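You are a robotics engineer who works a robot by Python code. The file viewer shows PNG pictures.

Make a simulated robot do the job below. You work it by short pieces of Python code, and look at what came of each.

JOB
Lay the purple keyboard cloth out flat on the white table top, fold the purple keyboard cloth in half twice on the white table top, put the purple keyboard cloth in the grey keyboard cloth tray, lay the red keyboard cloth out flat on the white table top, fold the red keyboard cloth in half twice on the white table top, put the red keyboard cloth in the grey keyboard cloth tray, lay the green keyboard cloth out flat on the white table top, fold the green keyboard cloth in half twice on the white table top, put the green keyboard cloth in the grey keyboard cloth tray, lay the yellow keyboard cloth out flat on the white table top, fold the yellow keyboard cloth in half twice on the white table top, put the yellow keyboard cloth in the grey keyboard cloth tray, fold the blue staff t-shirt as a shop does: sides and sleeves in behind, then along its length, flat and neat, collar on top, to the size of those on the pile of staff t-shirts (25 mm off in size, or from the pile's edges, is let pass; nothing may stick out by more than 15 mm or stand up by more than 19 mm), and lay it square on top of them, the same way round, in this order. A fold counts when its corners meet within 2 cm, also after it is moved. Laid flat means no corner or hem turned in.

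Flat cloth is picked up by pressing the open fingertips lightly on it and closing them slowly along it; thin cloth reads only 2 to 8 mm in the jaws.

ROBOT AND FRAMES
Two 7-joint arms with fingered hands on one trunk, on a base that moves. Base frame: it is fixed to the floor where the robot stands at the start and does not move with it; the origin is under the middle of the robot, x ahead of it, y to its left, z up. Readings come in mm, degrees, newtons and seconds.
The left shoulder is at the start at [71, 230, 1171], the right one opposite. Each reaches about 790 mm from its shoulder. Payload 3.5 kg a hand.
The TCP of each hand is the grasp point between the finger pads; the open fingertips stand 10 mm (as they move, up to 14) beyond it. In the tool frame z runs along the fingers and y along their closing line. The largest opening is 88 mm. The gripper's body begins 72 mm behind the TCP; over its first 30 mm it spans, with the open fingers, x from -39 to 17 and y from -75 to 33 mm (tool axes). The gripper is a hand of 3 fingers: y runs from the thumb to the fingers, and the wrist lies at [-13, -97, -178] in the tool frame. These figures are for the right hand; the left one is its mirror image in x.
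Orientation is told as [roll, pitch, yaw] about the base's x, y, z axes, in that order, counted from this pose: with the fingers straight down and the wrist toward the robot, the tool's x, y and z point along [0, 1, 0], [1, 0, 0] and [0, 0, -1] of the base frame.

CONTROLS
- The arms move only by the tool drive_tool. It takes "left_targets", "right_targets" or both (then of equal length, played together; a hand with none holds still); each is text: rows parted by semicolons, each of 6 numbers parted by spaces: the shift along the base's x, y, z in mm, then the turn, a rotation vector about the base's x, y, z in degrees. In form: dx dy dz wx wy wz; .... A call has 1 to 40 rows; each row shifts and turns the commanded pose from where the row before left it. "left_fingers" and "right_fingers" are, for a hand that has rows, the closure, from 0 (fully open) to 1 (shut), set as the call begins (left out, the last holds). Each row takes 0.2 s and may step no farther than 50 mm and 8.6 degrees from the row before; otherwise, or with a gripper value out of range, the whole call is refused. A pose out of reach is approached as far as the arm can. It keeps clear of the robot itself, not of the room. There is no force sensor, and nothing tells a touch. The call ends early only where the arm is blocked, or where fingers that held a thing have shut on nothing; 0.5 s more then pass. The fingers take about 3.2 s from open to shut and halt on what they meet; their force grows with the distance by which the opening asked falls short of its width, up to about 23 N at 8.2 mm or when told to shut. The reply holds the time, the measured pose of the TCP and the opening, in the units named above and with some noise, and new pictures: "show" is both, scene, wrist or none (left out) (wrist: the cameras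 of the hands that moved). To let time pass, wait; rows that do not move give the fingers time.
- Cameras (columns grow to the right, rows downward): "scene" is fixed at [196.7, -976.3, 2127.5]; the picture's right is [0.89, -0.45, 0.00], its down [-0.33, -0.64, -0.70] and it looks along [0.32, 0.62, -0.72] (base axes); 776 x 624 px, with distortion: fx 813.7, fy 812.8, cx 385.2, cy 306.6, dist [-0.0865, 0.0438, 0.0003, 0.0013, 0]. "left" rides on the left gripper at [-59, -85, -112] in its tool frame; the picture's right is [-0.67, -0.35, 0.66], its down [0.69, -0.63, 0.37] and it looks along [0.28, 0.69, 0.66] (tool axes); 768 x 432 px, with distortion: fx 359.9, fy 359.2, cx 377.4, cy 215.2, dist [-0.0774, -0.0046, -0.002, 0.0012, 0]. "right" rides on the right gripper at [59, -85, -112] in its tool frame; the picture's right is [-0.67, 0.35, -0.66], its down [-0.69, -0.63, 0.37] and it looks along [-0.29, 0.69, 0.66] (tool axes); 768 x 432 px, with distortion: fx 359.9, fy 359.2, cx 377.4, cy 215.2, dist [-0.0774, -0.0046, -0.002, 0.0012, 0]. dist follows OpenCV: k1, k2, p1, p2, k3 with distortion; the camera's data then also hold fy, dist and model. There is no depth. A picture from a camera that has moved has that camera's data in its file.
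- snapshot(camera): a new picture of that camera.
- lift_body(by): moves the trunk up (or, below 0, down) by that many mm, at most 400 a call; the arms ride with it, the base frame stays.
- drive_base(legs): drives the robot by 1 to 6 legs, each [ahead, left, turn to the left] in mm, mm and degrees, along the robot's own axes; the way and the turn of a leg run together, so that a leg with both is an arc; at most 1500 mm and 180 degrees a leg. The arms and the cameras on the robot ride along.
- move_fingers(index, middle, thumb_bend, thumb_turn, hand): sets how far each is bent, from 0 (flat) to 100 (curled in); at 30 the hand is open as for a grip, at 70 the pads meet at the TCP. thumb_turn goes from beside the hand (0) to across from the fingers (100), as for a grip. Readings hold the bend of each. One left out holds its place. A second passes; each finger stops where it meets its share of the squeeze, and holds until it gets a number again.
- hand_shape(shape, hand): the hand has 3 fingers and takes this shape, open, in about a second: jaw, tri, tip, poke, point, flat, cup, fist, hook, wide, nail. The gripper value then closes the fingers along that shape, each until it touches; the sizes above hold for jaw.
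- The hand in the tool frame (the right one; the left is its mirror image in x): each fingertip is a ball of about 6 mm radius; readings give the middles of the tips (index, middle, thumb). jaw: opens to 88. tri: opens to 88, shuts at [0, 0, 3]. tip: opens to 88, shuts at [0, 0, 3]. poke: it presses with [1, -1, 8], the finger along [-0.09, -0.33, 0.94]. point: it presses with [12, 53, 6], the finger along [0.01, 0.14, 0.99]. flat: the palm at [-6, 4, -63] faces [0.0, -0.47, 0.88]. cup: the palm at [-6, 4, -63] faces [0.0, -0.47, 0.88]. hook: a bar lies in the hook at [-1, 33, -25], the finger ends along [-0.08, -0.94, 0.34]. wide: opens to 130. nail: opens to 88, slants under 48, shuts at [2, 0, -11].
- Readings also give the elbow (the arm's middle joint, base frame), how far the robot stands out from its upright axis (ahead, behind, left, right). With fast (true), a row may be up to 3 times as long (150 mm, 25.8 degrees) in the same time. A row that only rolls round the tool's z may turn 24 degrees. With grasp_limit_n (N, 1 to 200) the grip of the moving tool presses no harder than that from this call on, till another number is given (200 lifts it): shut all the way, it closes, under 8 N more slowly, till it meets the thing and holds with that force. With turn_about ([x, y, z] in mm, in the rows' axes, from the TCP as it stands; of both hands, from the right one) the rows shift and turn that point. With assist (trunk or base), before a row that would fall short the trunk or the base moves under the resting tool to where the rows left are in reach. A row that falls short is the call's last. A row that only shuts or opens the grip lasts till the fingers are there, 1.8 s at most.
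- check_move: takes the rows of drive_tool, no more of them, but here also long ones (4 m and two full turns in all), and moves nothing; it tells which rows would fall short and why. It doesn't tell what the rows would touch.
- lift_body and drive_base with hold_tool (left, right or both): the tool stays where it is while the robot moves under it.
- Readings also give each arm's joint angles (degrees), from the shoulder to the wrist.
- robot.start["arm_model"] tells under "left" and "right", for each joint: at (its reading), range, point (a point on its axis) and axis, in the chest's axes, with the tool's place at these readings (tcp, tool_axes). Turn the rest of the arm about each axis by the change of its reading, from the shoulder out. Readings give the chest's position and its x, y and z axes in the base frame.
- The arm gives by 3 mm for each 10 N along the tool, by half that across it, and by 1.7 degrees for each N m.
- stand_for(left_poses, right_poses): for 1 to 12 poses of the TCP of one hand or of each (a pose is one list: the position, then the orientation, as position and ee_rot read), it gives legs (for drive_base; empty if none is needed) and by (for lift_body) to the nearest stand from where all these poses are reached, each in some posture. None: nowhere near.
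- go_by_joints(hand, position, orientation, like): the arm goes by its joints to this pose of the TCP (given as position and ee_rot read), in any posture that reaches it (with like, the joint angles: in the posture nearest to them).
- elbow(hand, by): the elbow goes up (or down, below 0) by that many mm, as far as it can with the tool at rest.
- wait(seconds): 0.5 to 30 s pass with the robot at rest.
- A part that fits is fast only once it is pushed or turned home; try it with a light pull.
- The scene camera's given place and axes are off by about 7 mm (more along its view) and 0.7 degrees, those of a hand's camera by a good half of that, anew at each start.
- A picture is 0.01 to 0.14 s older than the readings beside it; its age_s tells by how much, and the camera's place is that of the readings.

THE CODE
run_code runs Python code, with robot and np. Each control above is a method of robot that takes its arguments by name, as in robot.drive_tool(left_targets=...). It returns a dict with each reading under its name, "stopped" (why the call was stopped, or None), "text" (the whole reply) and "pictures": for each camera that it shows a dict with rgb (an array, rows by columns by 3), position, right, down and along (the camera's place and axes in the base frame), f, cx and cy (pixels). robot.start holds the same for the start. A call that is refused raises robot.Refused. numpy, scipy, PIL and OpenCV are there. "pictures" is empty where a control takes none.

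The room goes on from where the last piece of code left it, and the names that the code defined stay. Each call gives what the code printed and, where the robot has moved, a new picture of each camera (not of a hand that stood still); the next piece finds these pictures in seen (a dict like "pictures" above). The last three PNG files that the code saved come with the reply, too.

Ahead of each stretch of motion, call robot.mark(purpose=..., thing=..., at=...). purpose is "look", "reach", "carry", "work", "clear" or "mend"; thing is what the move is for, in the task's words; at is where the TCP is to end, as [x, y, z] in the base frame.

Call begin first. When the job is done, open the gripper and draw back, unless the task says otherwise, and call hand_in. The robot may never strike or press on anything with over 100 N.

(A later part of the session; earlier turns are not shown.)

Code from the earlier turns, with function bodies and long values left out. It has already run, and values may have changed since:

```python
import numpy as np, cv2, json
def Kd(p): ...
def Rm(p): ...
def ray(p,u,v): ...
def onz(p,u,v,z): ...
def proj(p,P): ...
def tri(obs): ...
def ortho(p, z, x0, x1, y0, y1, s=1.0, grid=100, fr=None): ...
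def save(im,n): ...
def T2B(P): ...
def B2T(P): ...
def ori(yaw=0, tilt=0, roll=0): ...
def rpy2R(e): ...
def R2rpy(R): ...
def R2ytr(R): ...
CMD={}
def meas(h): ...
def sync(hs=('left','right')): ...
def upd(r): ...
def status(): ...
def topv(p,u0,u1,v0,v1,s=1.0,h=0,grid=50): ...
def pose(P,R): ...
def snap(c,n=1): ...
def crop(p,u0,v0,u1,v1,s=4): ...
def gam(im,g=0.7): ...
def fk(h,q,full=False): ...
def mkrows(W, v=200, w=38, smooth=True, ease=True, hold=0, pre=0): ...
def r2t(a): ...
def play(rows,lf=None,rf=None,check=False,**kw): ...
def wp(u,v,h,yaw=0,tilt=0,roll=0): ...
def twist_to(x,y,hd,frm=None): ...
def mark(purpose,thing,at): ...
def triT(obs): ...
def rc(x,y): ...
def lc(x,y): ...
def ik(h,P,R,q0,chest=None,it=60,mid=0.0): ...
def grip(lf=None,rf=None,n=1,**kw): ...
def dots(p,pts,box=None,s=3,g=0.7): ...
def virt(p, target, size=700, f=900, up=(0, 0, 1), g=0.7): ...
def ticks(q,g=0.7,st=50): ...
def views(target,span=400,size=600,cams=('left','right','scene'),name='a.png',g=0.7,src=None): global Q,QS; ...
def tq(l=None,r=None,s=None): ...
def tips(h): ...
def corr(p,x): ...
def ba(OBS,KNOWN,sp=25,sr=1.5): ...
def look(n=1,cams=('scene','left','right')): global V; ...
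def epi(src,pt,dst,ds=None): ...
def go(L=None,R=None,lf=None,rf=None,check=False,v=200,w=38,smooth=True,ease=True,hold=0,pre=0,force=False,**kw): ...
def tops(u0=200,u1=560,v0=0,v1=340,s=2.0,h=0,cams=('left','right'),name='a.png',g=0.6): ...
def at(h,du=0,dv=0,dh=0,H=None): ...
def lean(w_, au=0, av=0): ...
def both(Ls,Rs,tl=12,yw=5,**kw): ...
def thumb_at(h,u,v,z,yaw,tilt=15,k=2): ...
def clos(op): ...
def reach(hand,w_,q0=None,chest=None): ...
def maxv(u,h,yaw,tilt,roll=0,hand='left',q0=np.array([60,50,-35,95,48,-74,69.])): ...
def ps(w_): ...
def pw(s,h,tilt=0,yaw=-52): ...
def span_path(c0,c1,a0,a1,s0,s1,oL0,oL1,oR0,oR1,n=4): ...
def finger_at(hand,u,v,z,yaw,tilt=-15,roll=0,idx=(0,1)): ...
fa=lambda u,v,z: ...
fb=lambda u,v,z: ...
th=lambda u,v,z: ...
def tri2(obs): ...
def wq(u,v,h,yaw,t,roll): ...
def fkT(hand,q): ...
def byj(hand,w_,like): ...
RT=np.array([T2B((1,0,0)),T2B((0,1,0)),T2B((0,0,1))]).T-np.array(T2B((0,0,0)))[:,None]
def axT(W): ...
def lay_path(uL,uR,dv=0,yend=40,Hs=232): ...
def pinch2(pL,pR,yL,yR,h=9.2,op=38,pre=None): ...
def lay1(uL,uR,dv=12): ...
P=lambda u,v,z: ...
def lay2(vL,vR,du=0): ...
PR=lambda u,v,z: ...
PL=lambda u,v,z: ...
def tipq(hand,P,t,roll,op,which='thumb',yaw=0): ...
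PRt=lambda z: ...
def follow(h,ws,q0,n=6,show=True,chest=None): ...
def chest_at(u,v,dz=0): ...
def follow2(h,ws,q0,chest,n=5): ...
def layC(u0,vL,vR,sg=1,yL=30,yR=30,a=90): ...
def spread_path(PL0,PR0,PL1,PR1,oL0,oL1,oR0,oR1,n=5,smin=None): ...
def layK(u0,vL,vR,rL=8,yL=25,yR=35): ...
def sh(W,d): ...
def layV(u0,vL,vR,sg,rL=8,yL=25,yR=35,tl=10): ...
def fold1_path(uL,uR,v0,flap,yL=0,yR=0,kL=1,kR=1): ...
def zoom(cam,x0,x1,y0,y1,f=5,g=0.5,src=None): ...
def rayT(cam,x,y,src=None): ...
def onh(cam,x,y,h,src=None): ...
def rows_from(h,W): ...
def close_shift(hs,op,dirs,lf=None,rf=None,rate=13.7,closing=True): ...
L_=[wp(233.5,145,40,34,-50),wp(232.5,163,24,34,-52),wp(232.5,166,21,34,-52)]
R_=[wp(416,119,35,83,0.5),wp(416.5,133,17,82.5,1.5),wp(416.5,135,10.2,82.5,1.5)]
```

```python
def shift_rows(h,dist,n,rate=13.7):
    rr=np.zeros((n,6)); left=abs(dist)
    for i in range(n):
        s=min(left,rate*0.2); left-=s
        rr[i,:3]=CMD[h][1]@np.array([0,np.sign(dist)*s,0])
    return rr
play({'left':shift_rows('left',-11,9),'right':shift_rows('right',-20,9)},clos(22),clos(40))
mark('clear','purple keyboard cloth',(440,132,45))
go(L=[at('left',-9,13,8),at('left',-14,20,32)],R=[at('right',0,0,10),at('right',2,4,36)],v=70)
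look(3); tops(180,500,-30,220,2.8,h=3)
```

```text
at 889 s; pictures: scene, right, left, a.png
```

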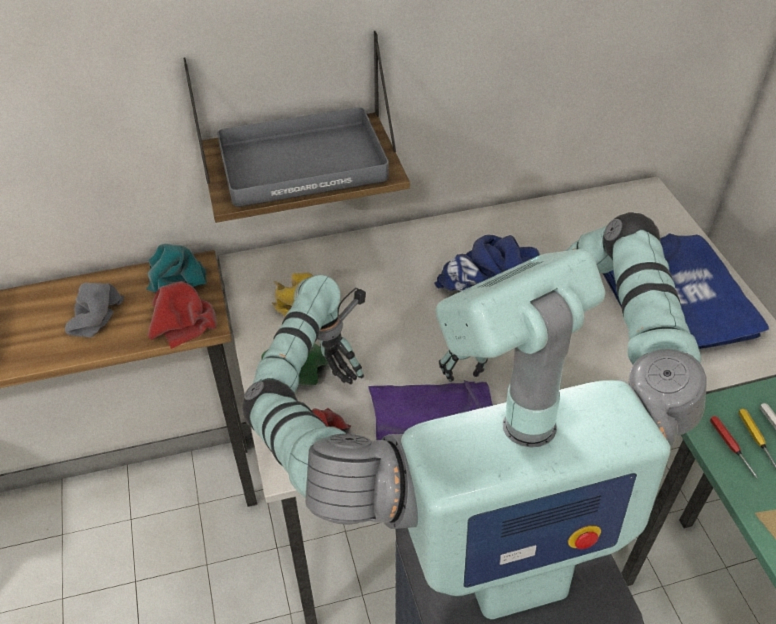

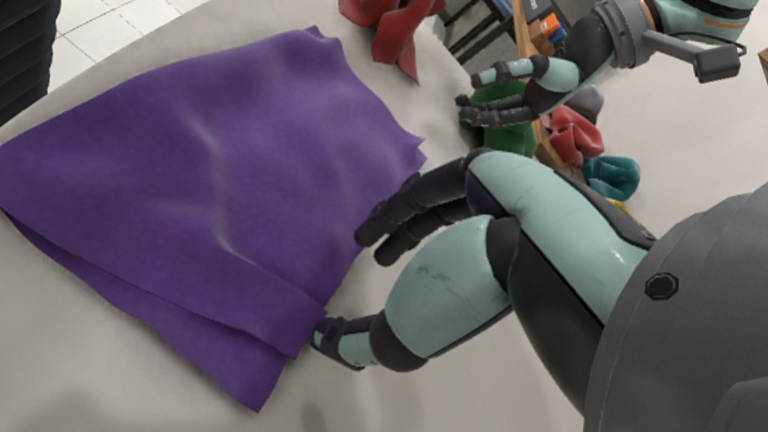

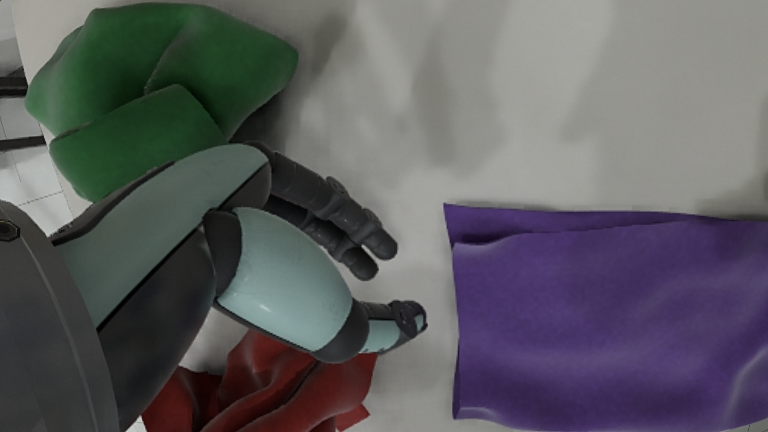

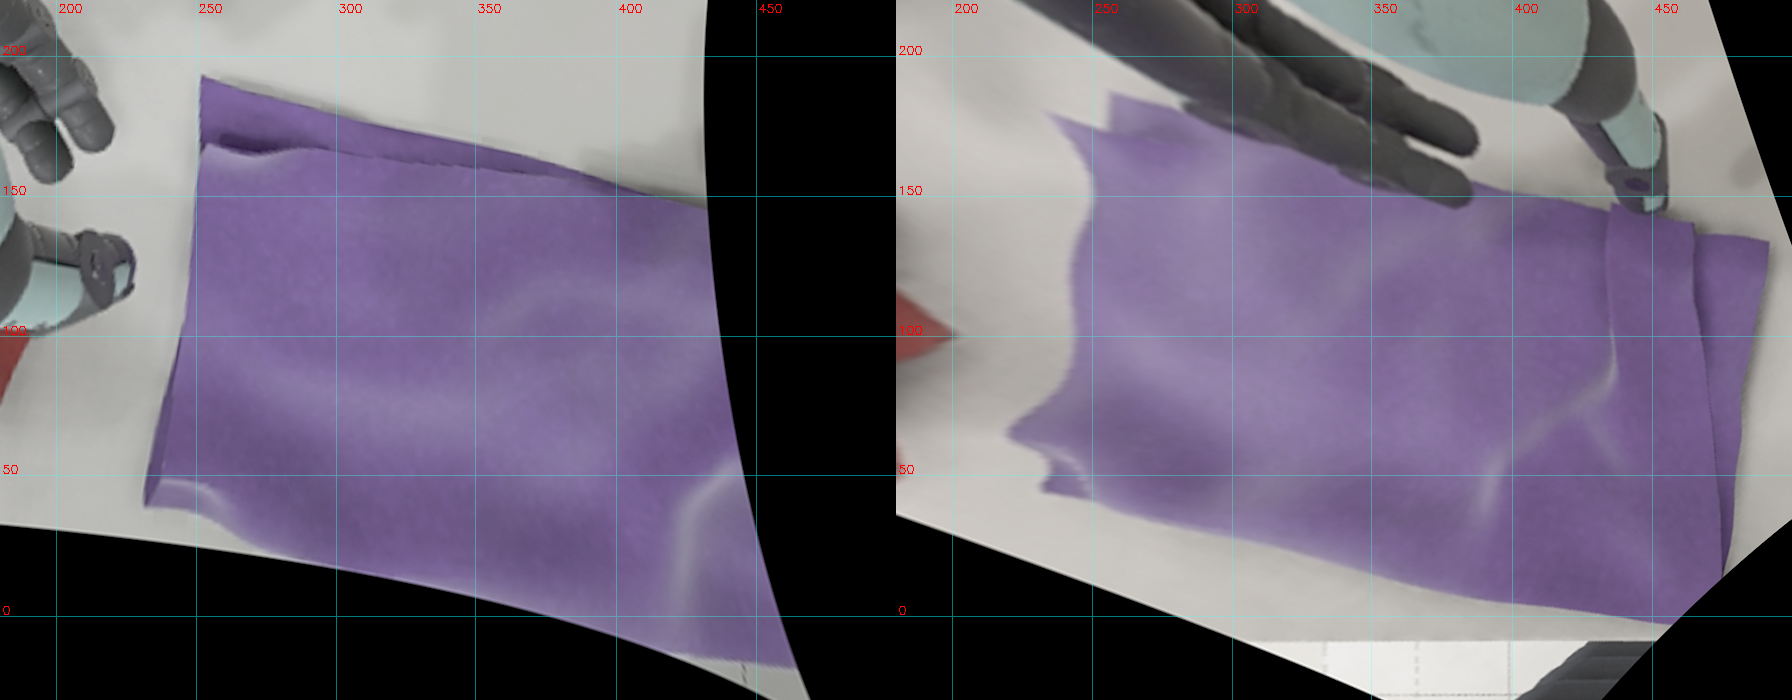

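```python
mark('mend','purple keyboard cloth',(457,130,10))
def up(W,dz): return (W[0]+np.array([0,0,float(dz)]),W[1])
Wl=finger_at('left',305,150,7.0,30,-40,0)
Wr=finger_at('right',457,128,7.9,80,20,0,idx=(2,))
go(L=[up(Wl,28),up(Wl,10),Wl],R=[up(Wr,28),up(Wr,10),Wr],v=100)
print(tips('left'),tips('right'))
Wr2=finger_at('right',484,123,7.9,80,20,0,idx=(2,))
go(R=[Wr2],v=35)
look(2); tops(200,520,-30,220,2.8,h=3)
```

```text
[[312.4 153.6   8.7]
 [300.3 146.5   8.8]
 [320.7 128.5  32.3]] [[408.8 131.   26. ]
 [410.9 144.5  26.2]
 [456.4 127.9   9.8]]
at 893 s; pictures: scene, right, left, a.png
```

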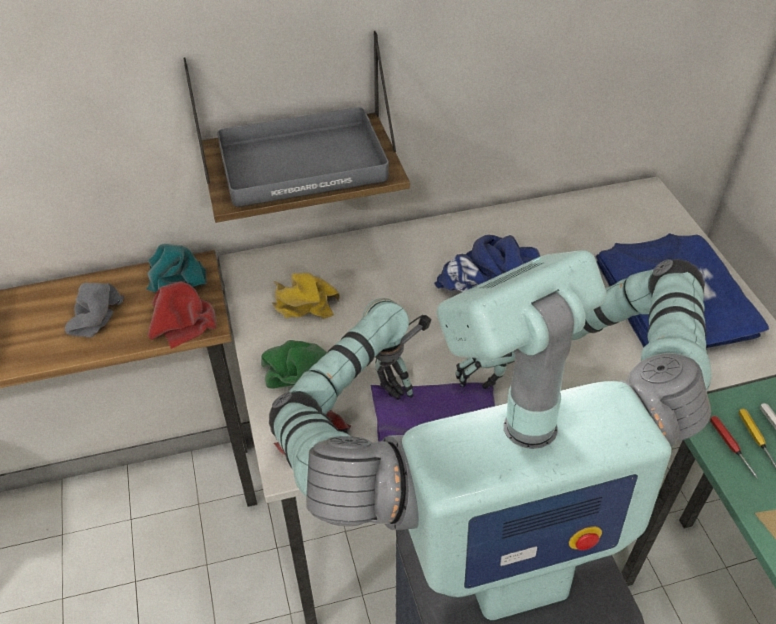

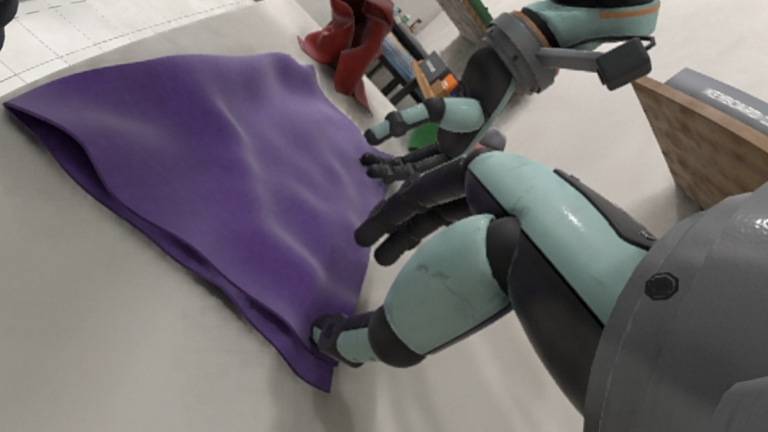

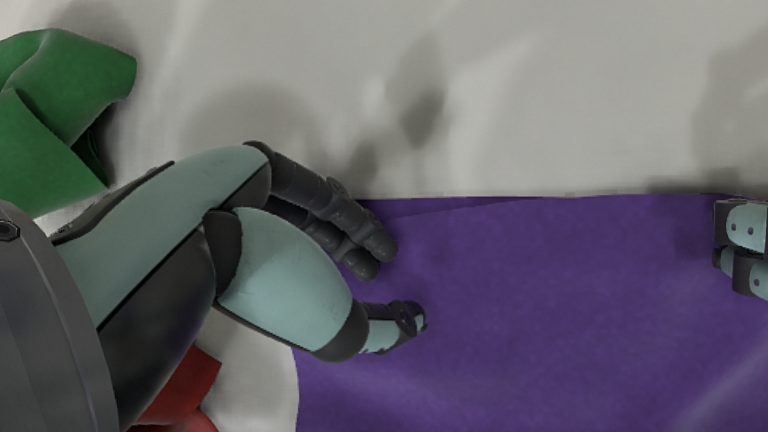

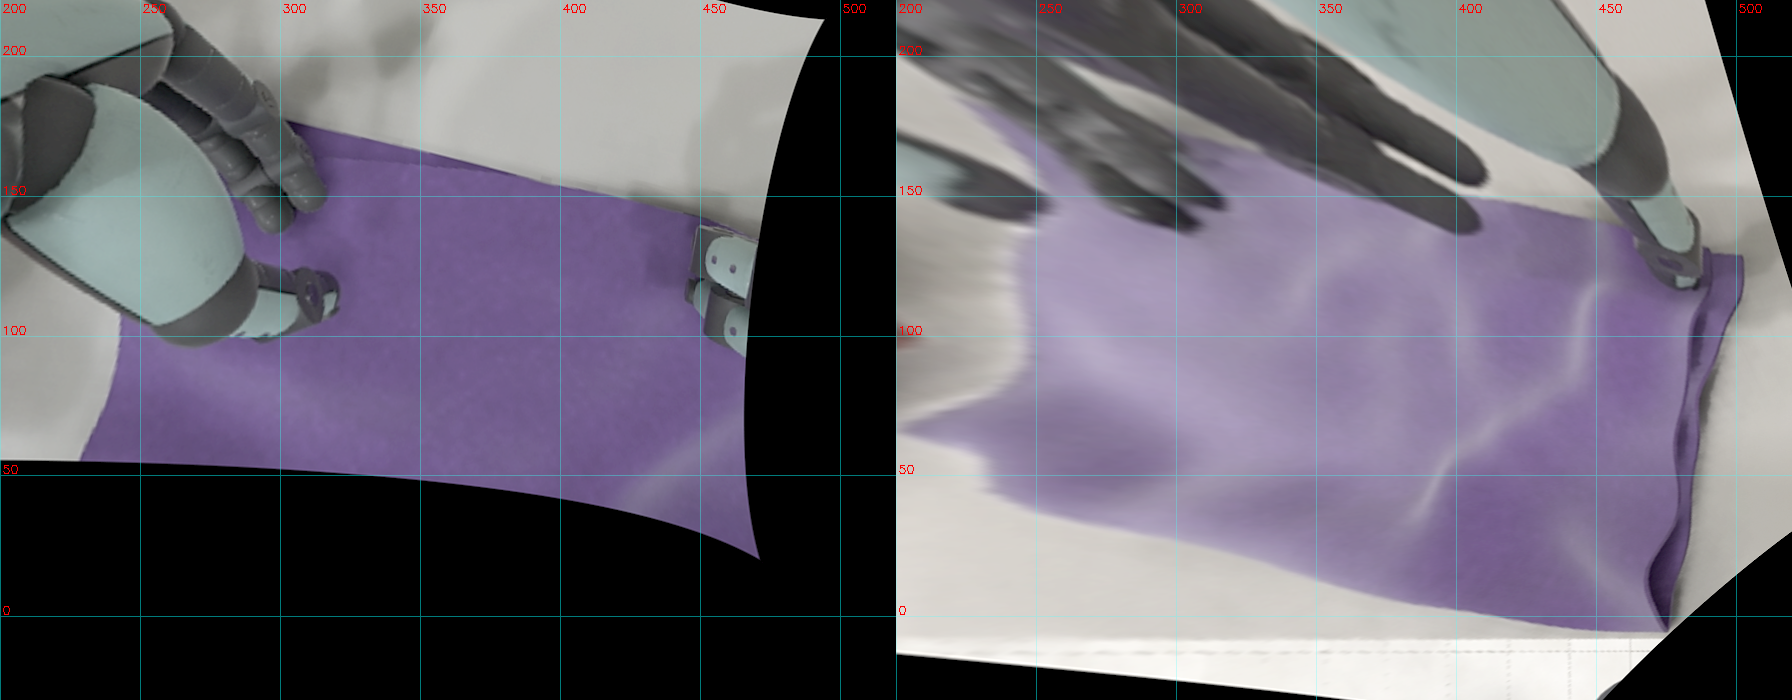

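```python
mark('mend','purple keyboard cloth',(238,190,40))
go(L=[up(Wl,14),wp(270,175,52,32,-45),wp(236,196,45,32,-50)],R=[up(Wr2,14),wp(455,150,60,82,15),wp(440,170,75,85,12)],rf=clos(12),v=110)
look(3); tops(200,520,-30,220,2.8,h=3); views((256,175,10),90,cams=('left','right'),name='b.png')
```

```text
at 895 s; pictures: scene, right, left, a.png, b.png
```

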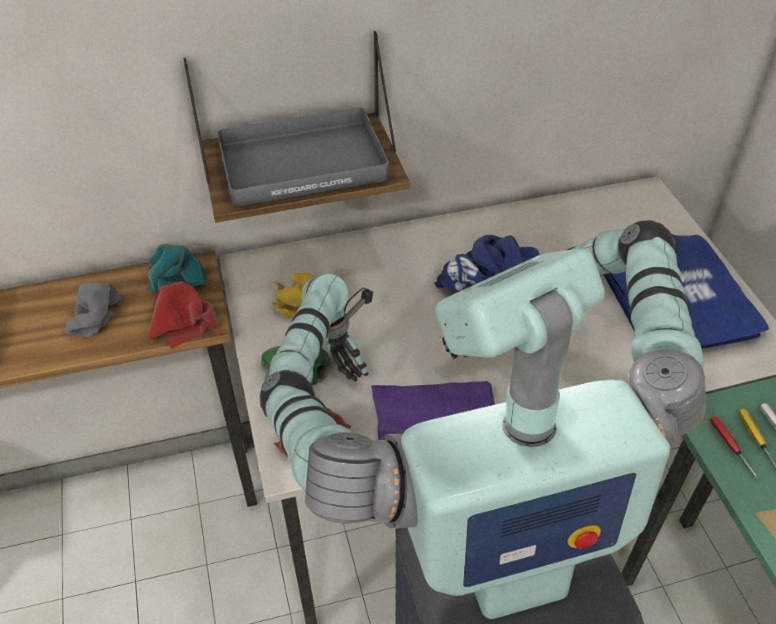

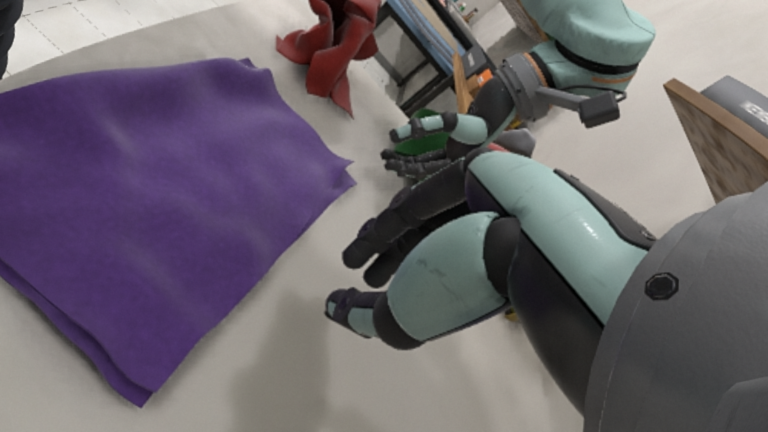

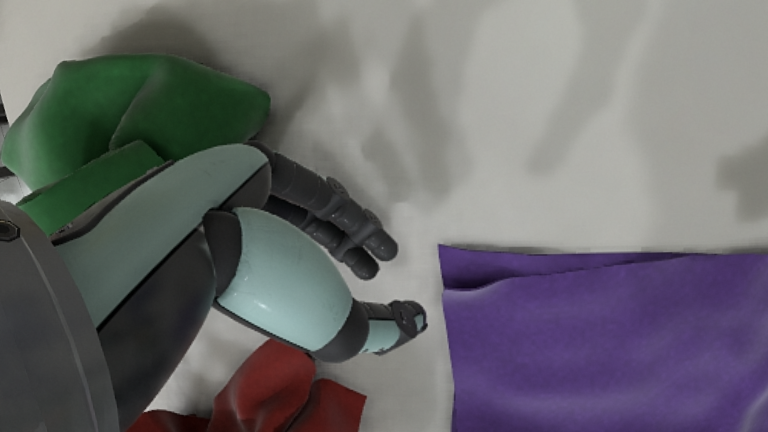

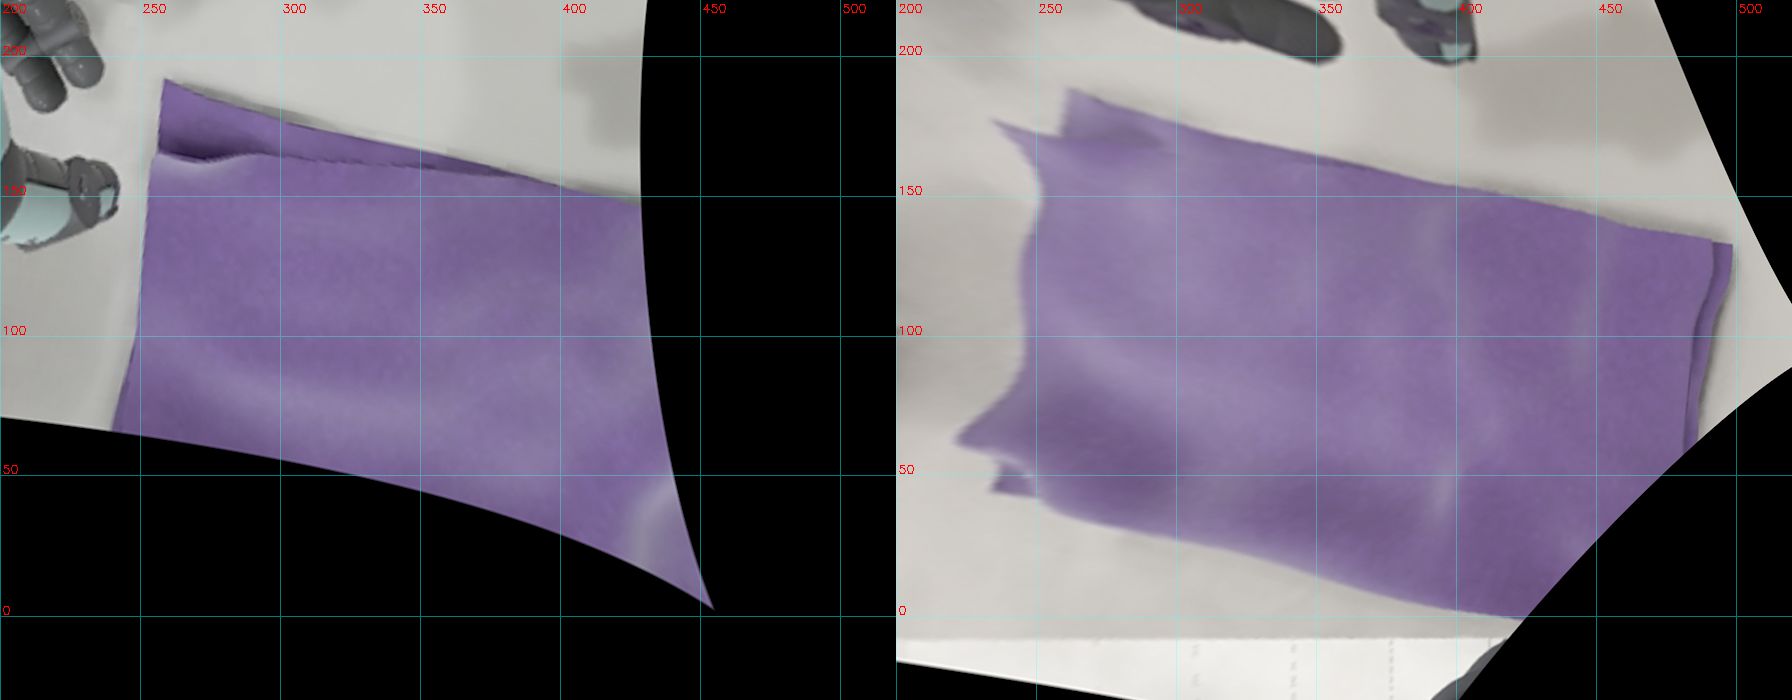

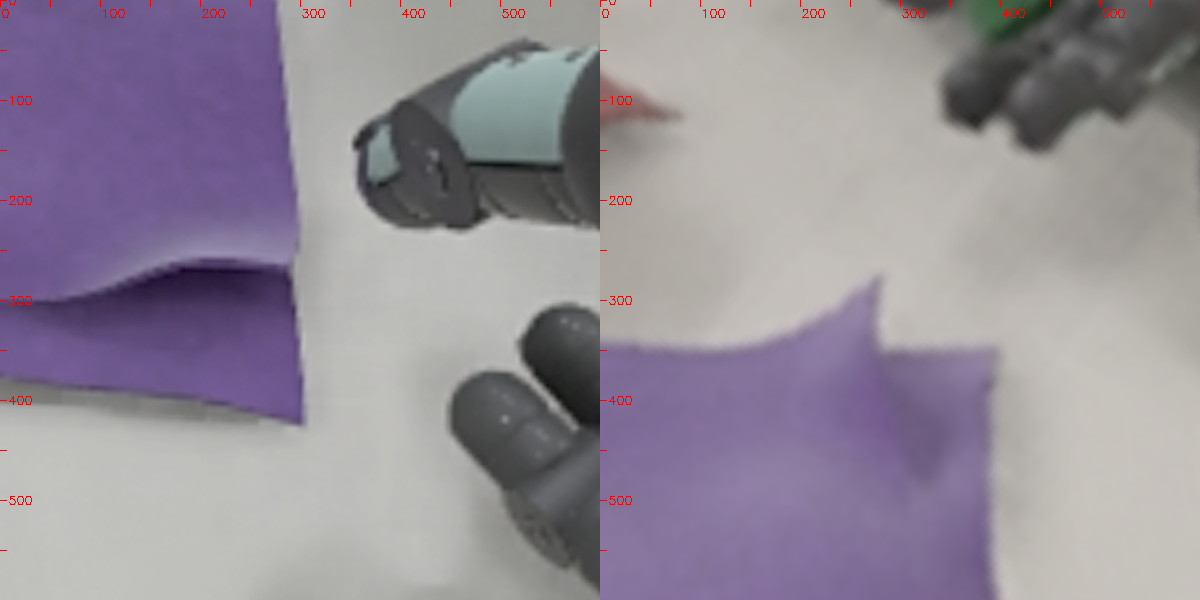

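```python
print(tq(l=(289,268),r=(280,275)),tq(l=(302,424),r=(398,350)))
def tipw(hand,P,yaw,tilt,op,which,roll=0):
    W=wp(0,0,0,yaw,tilt,roll); M=RT.T@W[1]; sx=-1 if hand=='left' else 1
    off={'thumb':np.array([0,-(op/2+6.5),3-1.6*min(op,30)/30]),'fingers':np.array([-2.*sx,op/2+6.3,3.3])}[which]
    return wp(*(np.array(P,float)-M@off),yaw,tilt,roll)
Wr=tipw('right',(304,173.5,6.2),85,30,0,'thumb')
A1=tipw('left',(250,190,10),28,-52,22,'fingers'); A2=tipw('left',(263,166,9.3),28,-52,22,'fingers')
go(L=[up(A1,16),up(A1,4),A1],R=[up(Wr,40),up(Wr,12),Wr],rf=1.0,v=110)
go(L=[A2],v=50)
look(2); views((260,172,14),90,cams=('left','right')); print(tips('left'),tips('right'))
```

```text
(array([257. , 171.8,  15.1]), [0.1, 0.1]) (array([258.3, 190.4,   0.2]), [0.6, 0.6])
[[269.9 169.7  10.3]
 [256.  163.4  11.7]
 [274.6 149.2  38.8]] [[303.8 169.3   9. ]
 [299.7 185.8   9.1]
 [300.5 177.6  11.7]]
at 900 s; pictures: scene, right, left, a.png
```

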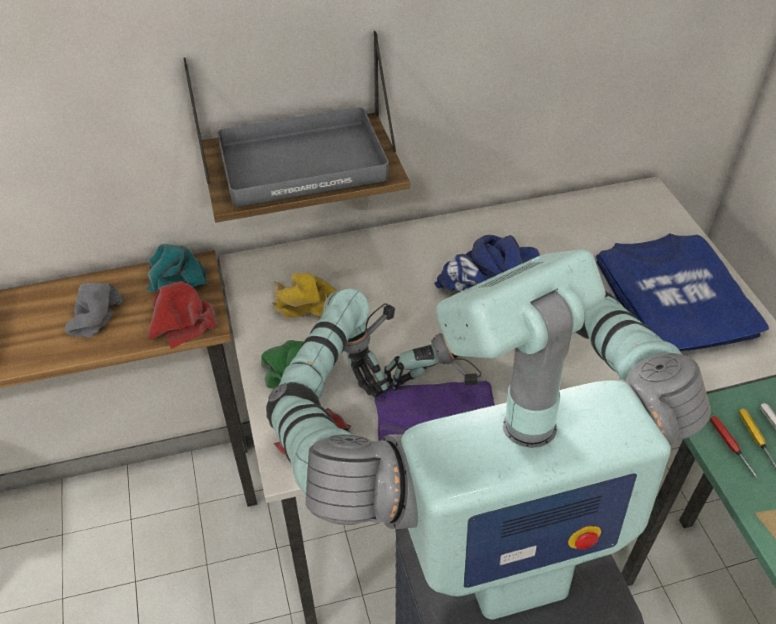

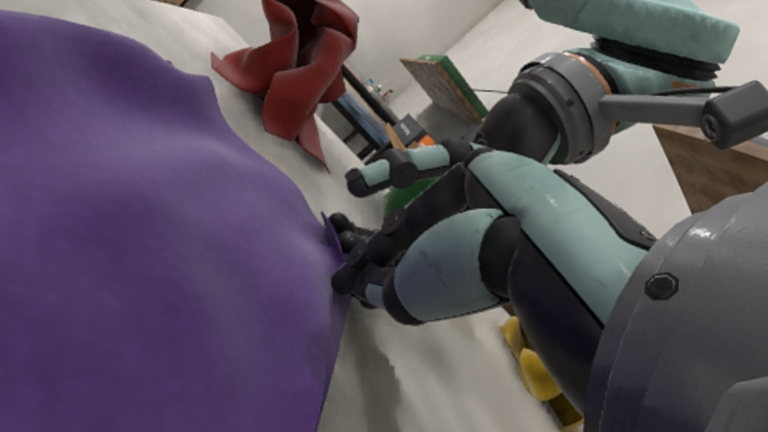

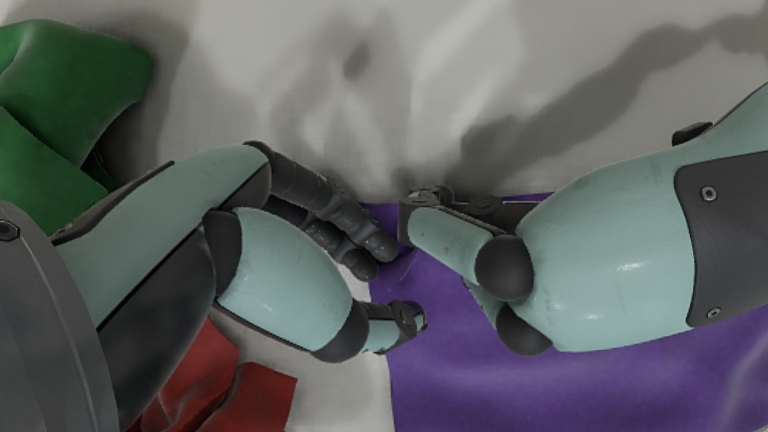

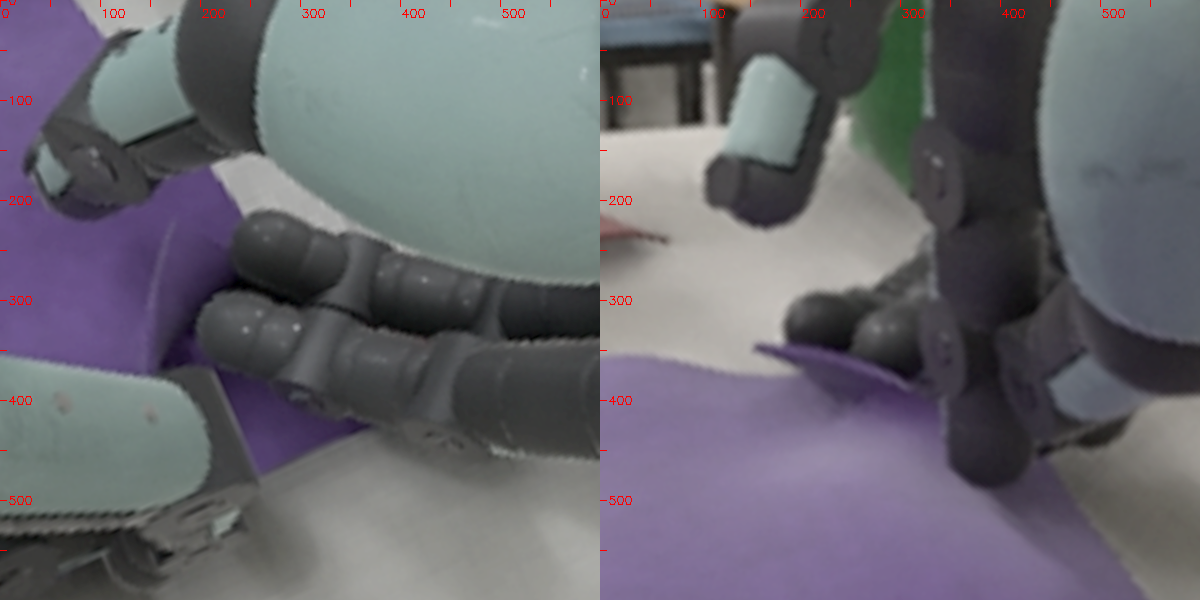

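```python
B1=tipw('left',(258,174,10.5),28,-45,26,'fingers'); B2=tipw('left',(256,176,12),28,-18,26,'fingers')
go(L=[B1,B2],lf=clos(26),v=60)
look(3); views((265,162,14),90,cams=('left','right')); print(tips('left'),tips('right'))
```

```text
[[262.6 179.   12.7]
 [250.3 172.   13. ]
 [275.2 144.3  26.4]] [[303.6 169.2   9.1]
 [299.5 185.7   9.2]
 [299.2 178.2  13. ]]
at 905 s; pictures: scene, left, a.png
```

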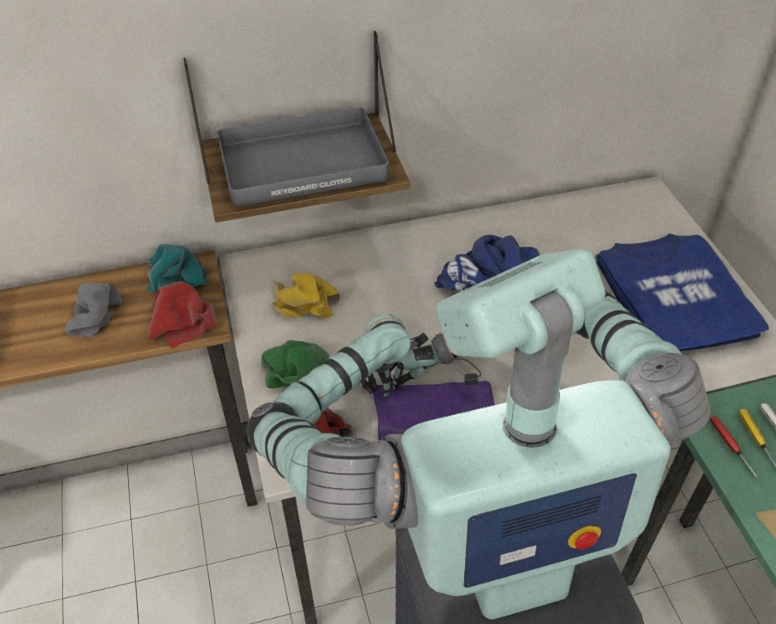

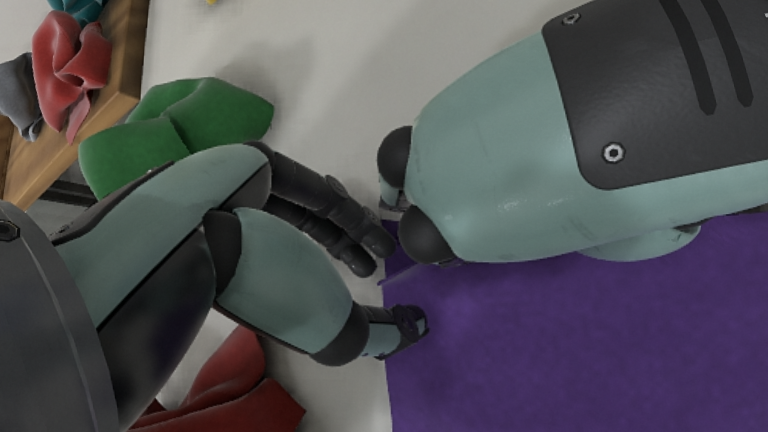

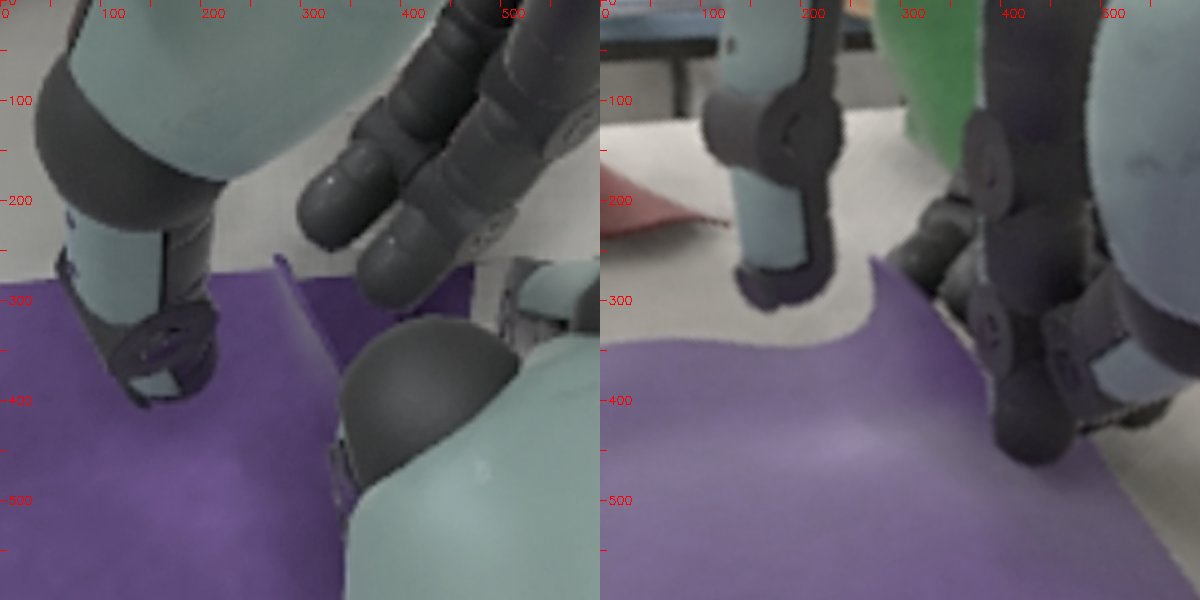

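```python
print(tq(l=(280,258),r=(275,258)),B2T(CMD['left'][0]))
go(L=[wp(264,162,15,28,-16)],lf=1.0,v=8,hold=2,ease=False)
go(L=[wp(263,172,20,28,-30),wp(262,186,19,28,-50)],v=40)
look(3); views((262,180,12),90,cams=('left','right')); tops(200,520,-30,220,2.8,h=3,name='b.png')
```

```text
(array([260.4, 159.8,  19.5]), [0.1, 0.1]) [265.9 161.6  21.1]
at 913 s; pictures: scene, left, a.png, b.png
```

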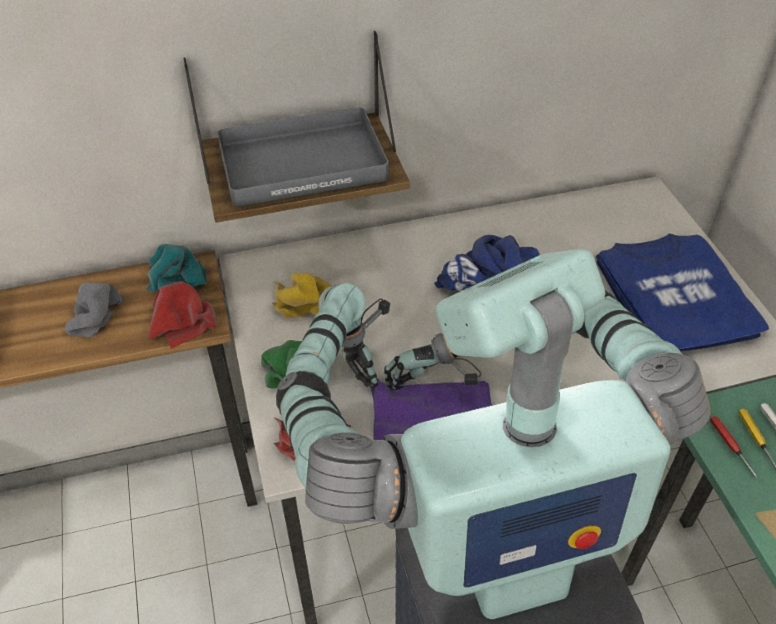

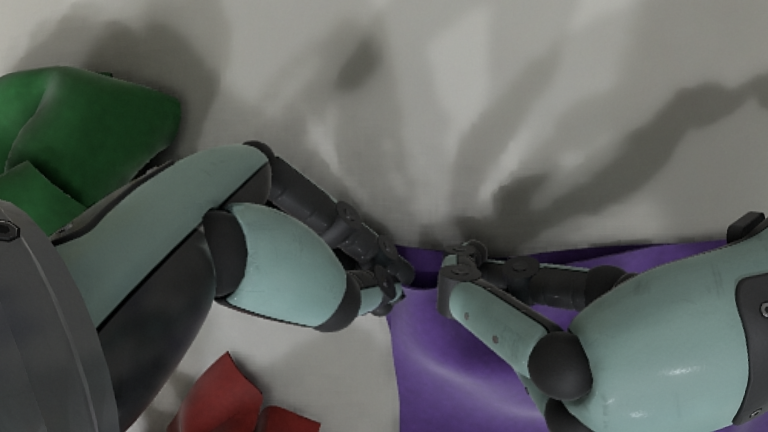

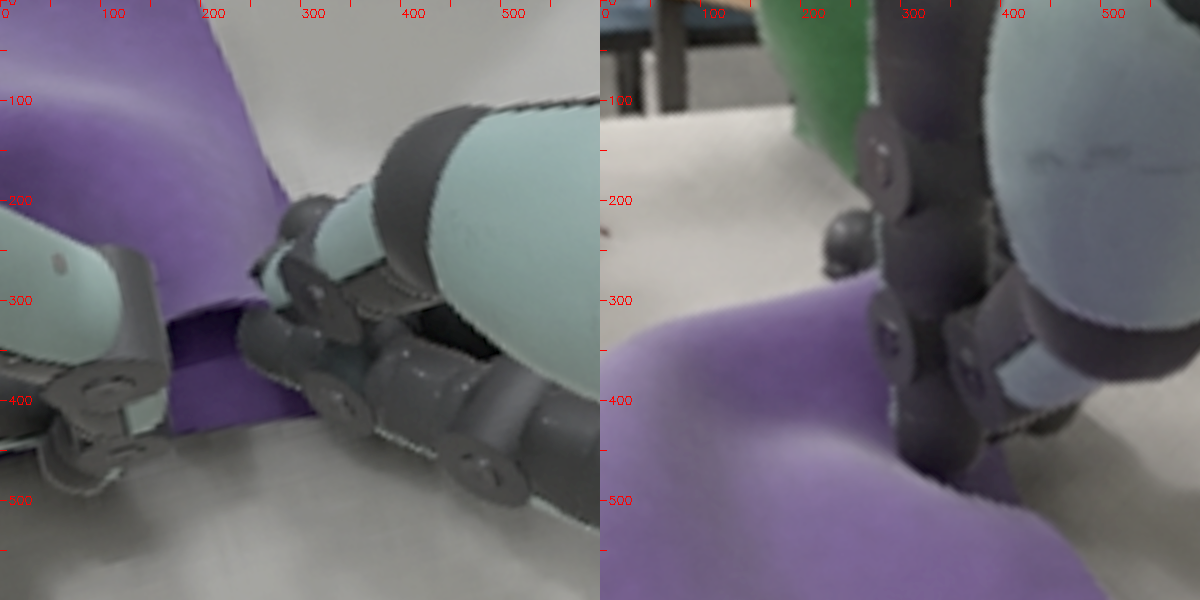

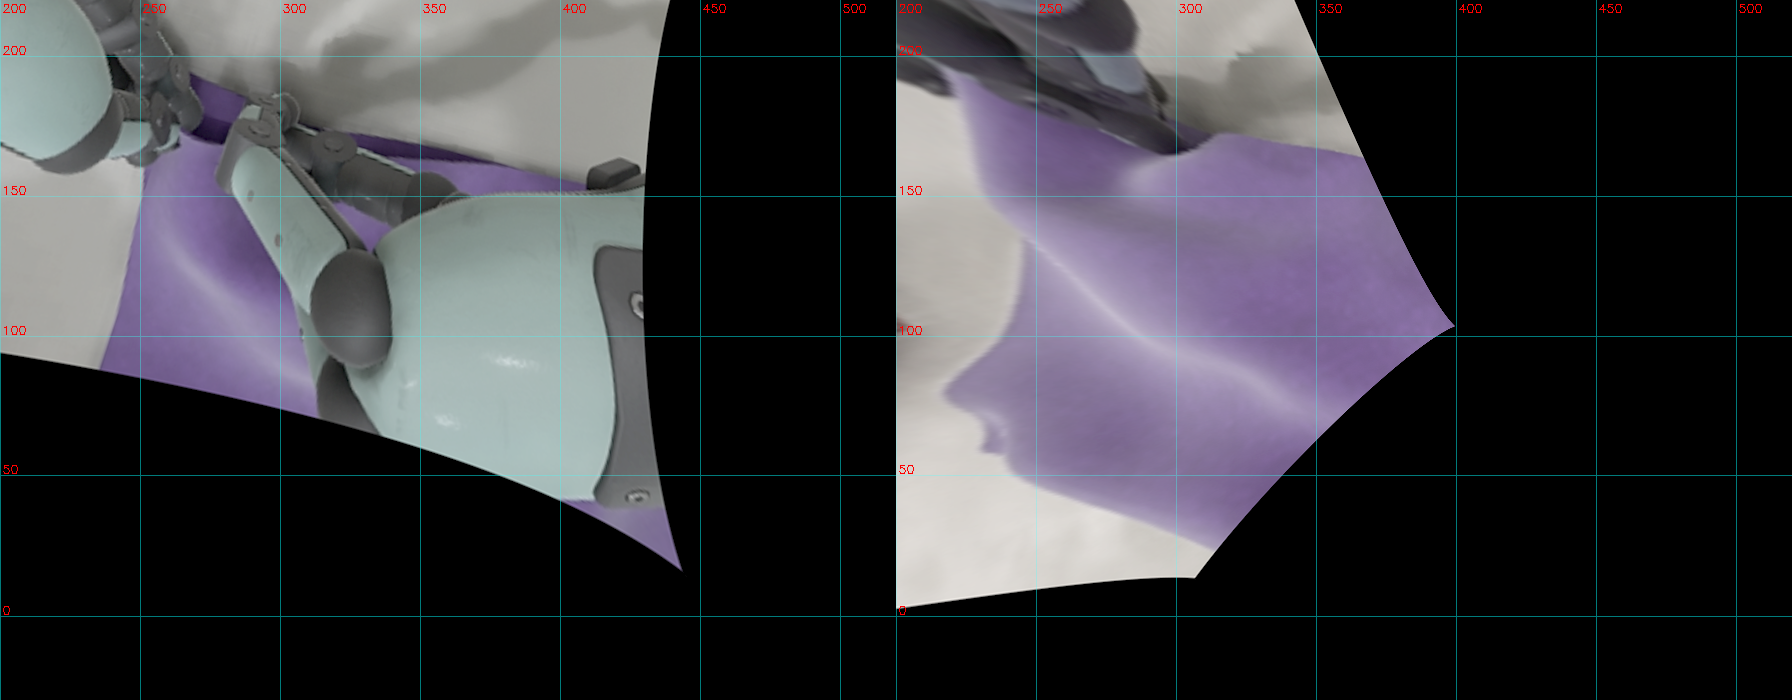

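```python
mark('clear','purple keyboard cloth',(245,210,50))
play({'left':shift_rows('left',-9,5)},clos(18),None)
go(L=[at('left',-8,13,7),at('left',-14,22,34)],R=[at('right',4,0,16),wp(345,190,70,88,12)],rf=clos(30),v=80)
look(3); tops(200,520,-30,220,2.8,h=3); views((258,185,10),90,cams=('left','right'),name='b.png')
```

```text
at 917 s; pictures: scene, right, left, a.png, b.png
```

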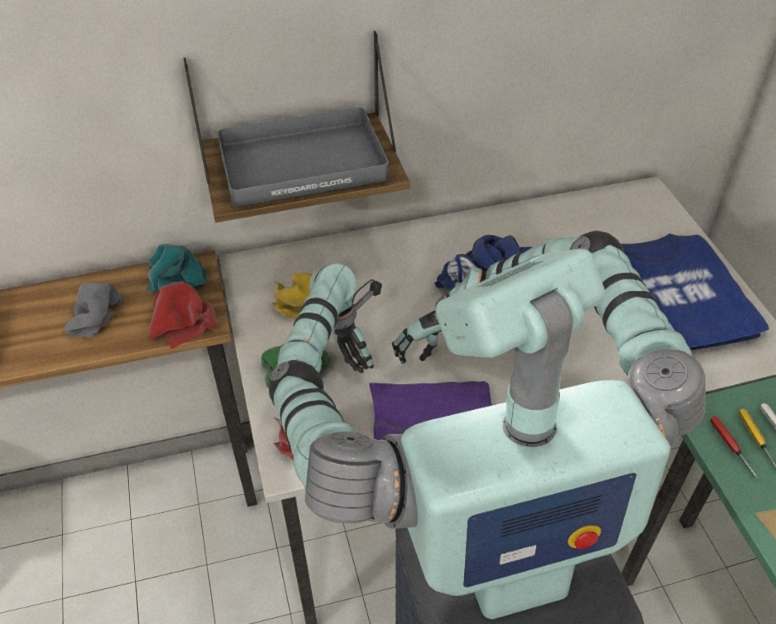

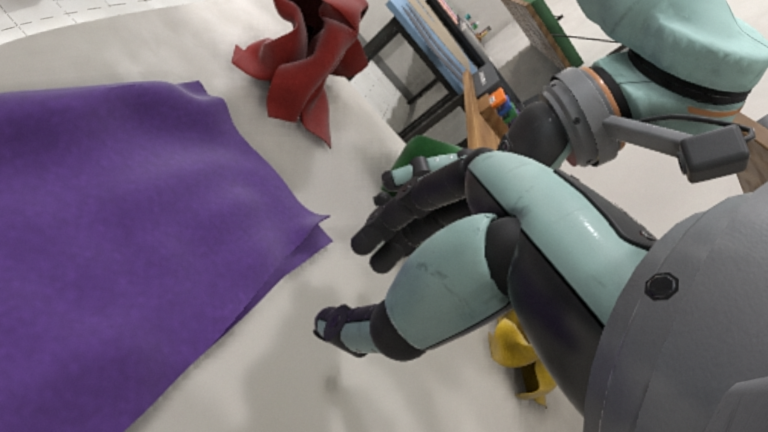

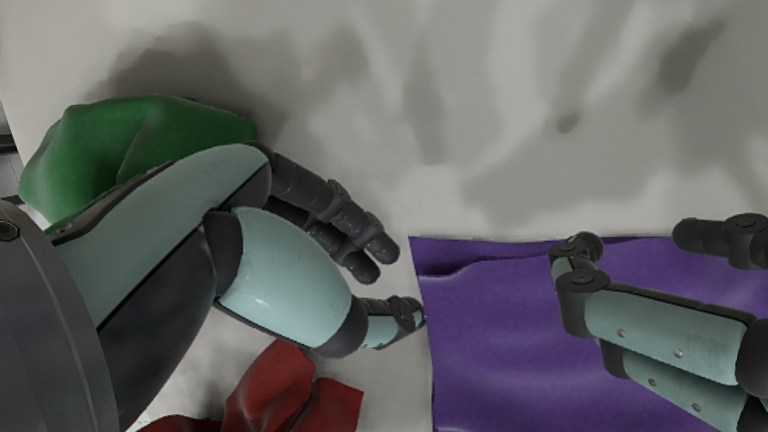

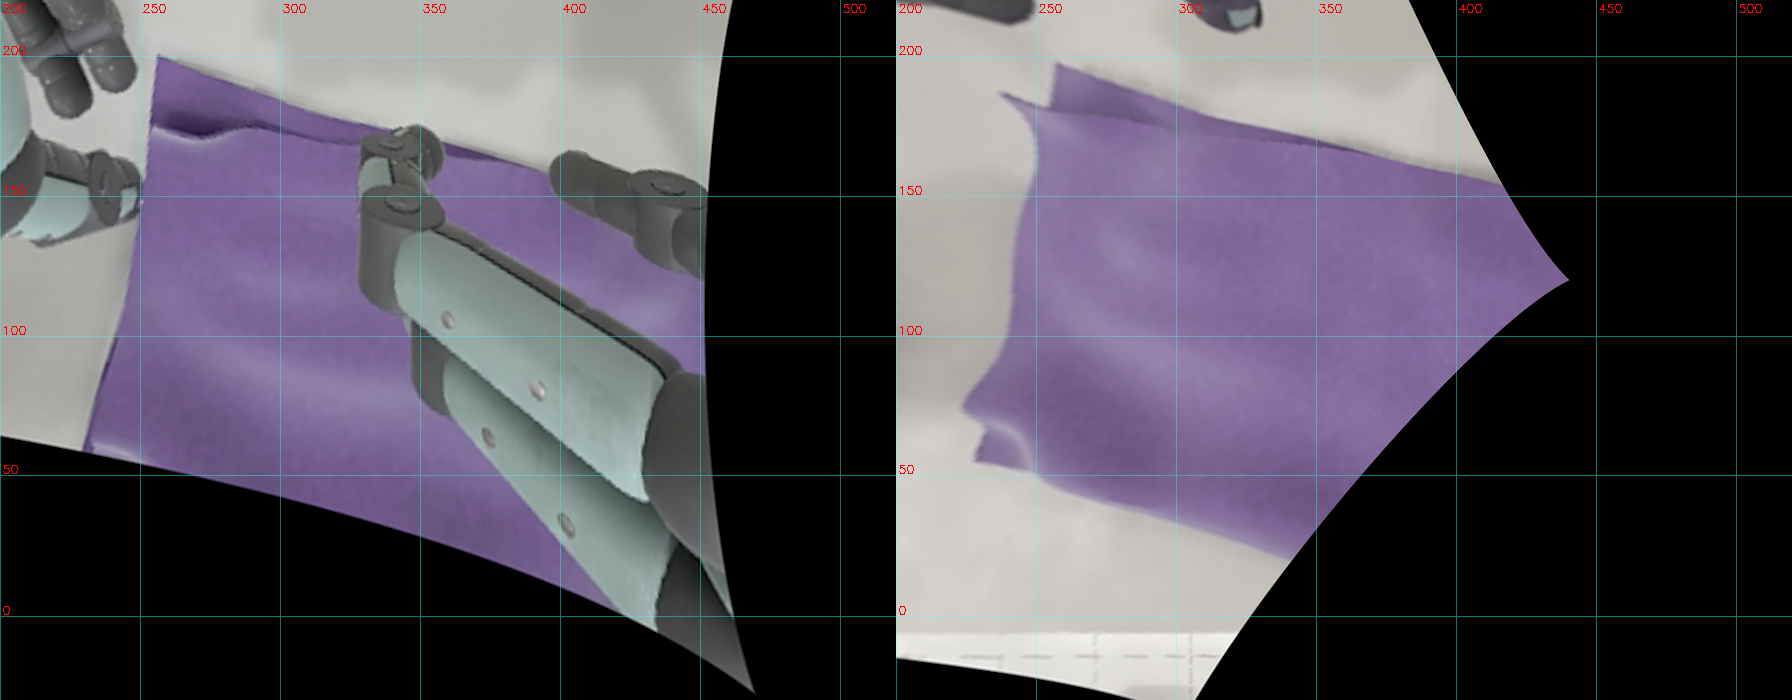

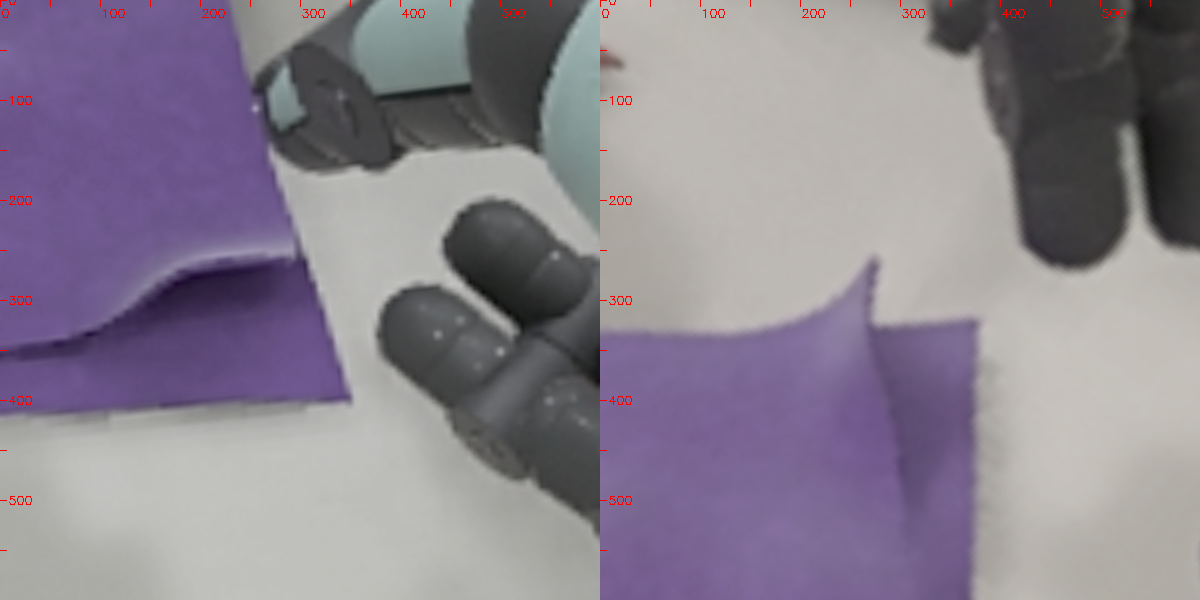

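```python
mark('mend','purple keyboard cloth',(240,58,10))
Wl=tipw('left',(240,57,6.8),-8,25,14,'thumb')
Wr=tipw('right',(254,103,8.0),80,22,14,'thumb'); Wr2=tipw('right',(266,186,8.0),80,22,14,'thumb')
go(L=[wp(240,140,70,15,-15),up(Wl,35),up(Wl,12),Wl],R=[wp(335,165,68,85,16),up(Wr,45),up(Wr,14),Wr],lf=clos(14),rf=clos(14),v=130,w=42)
print(tips('left'),tips('right'))
go(R=[Wr2],v=60)
look(3); tops(200,520,-30,220,2.8,h=3)
```

```text
[[247.9  78.2  18.6]
 [234.4  79.2  18.5]
 [239.9  55.5   9.2]] [[226.2 102.2  18.8]
 [231.6 115.9  17.6]
 [254.6 102.9   9.5]]
at 922 s; pictures: scene, right, left, a.png
```

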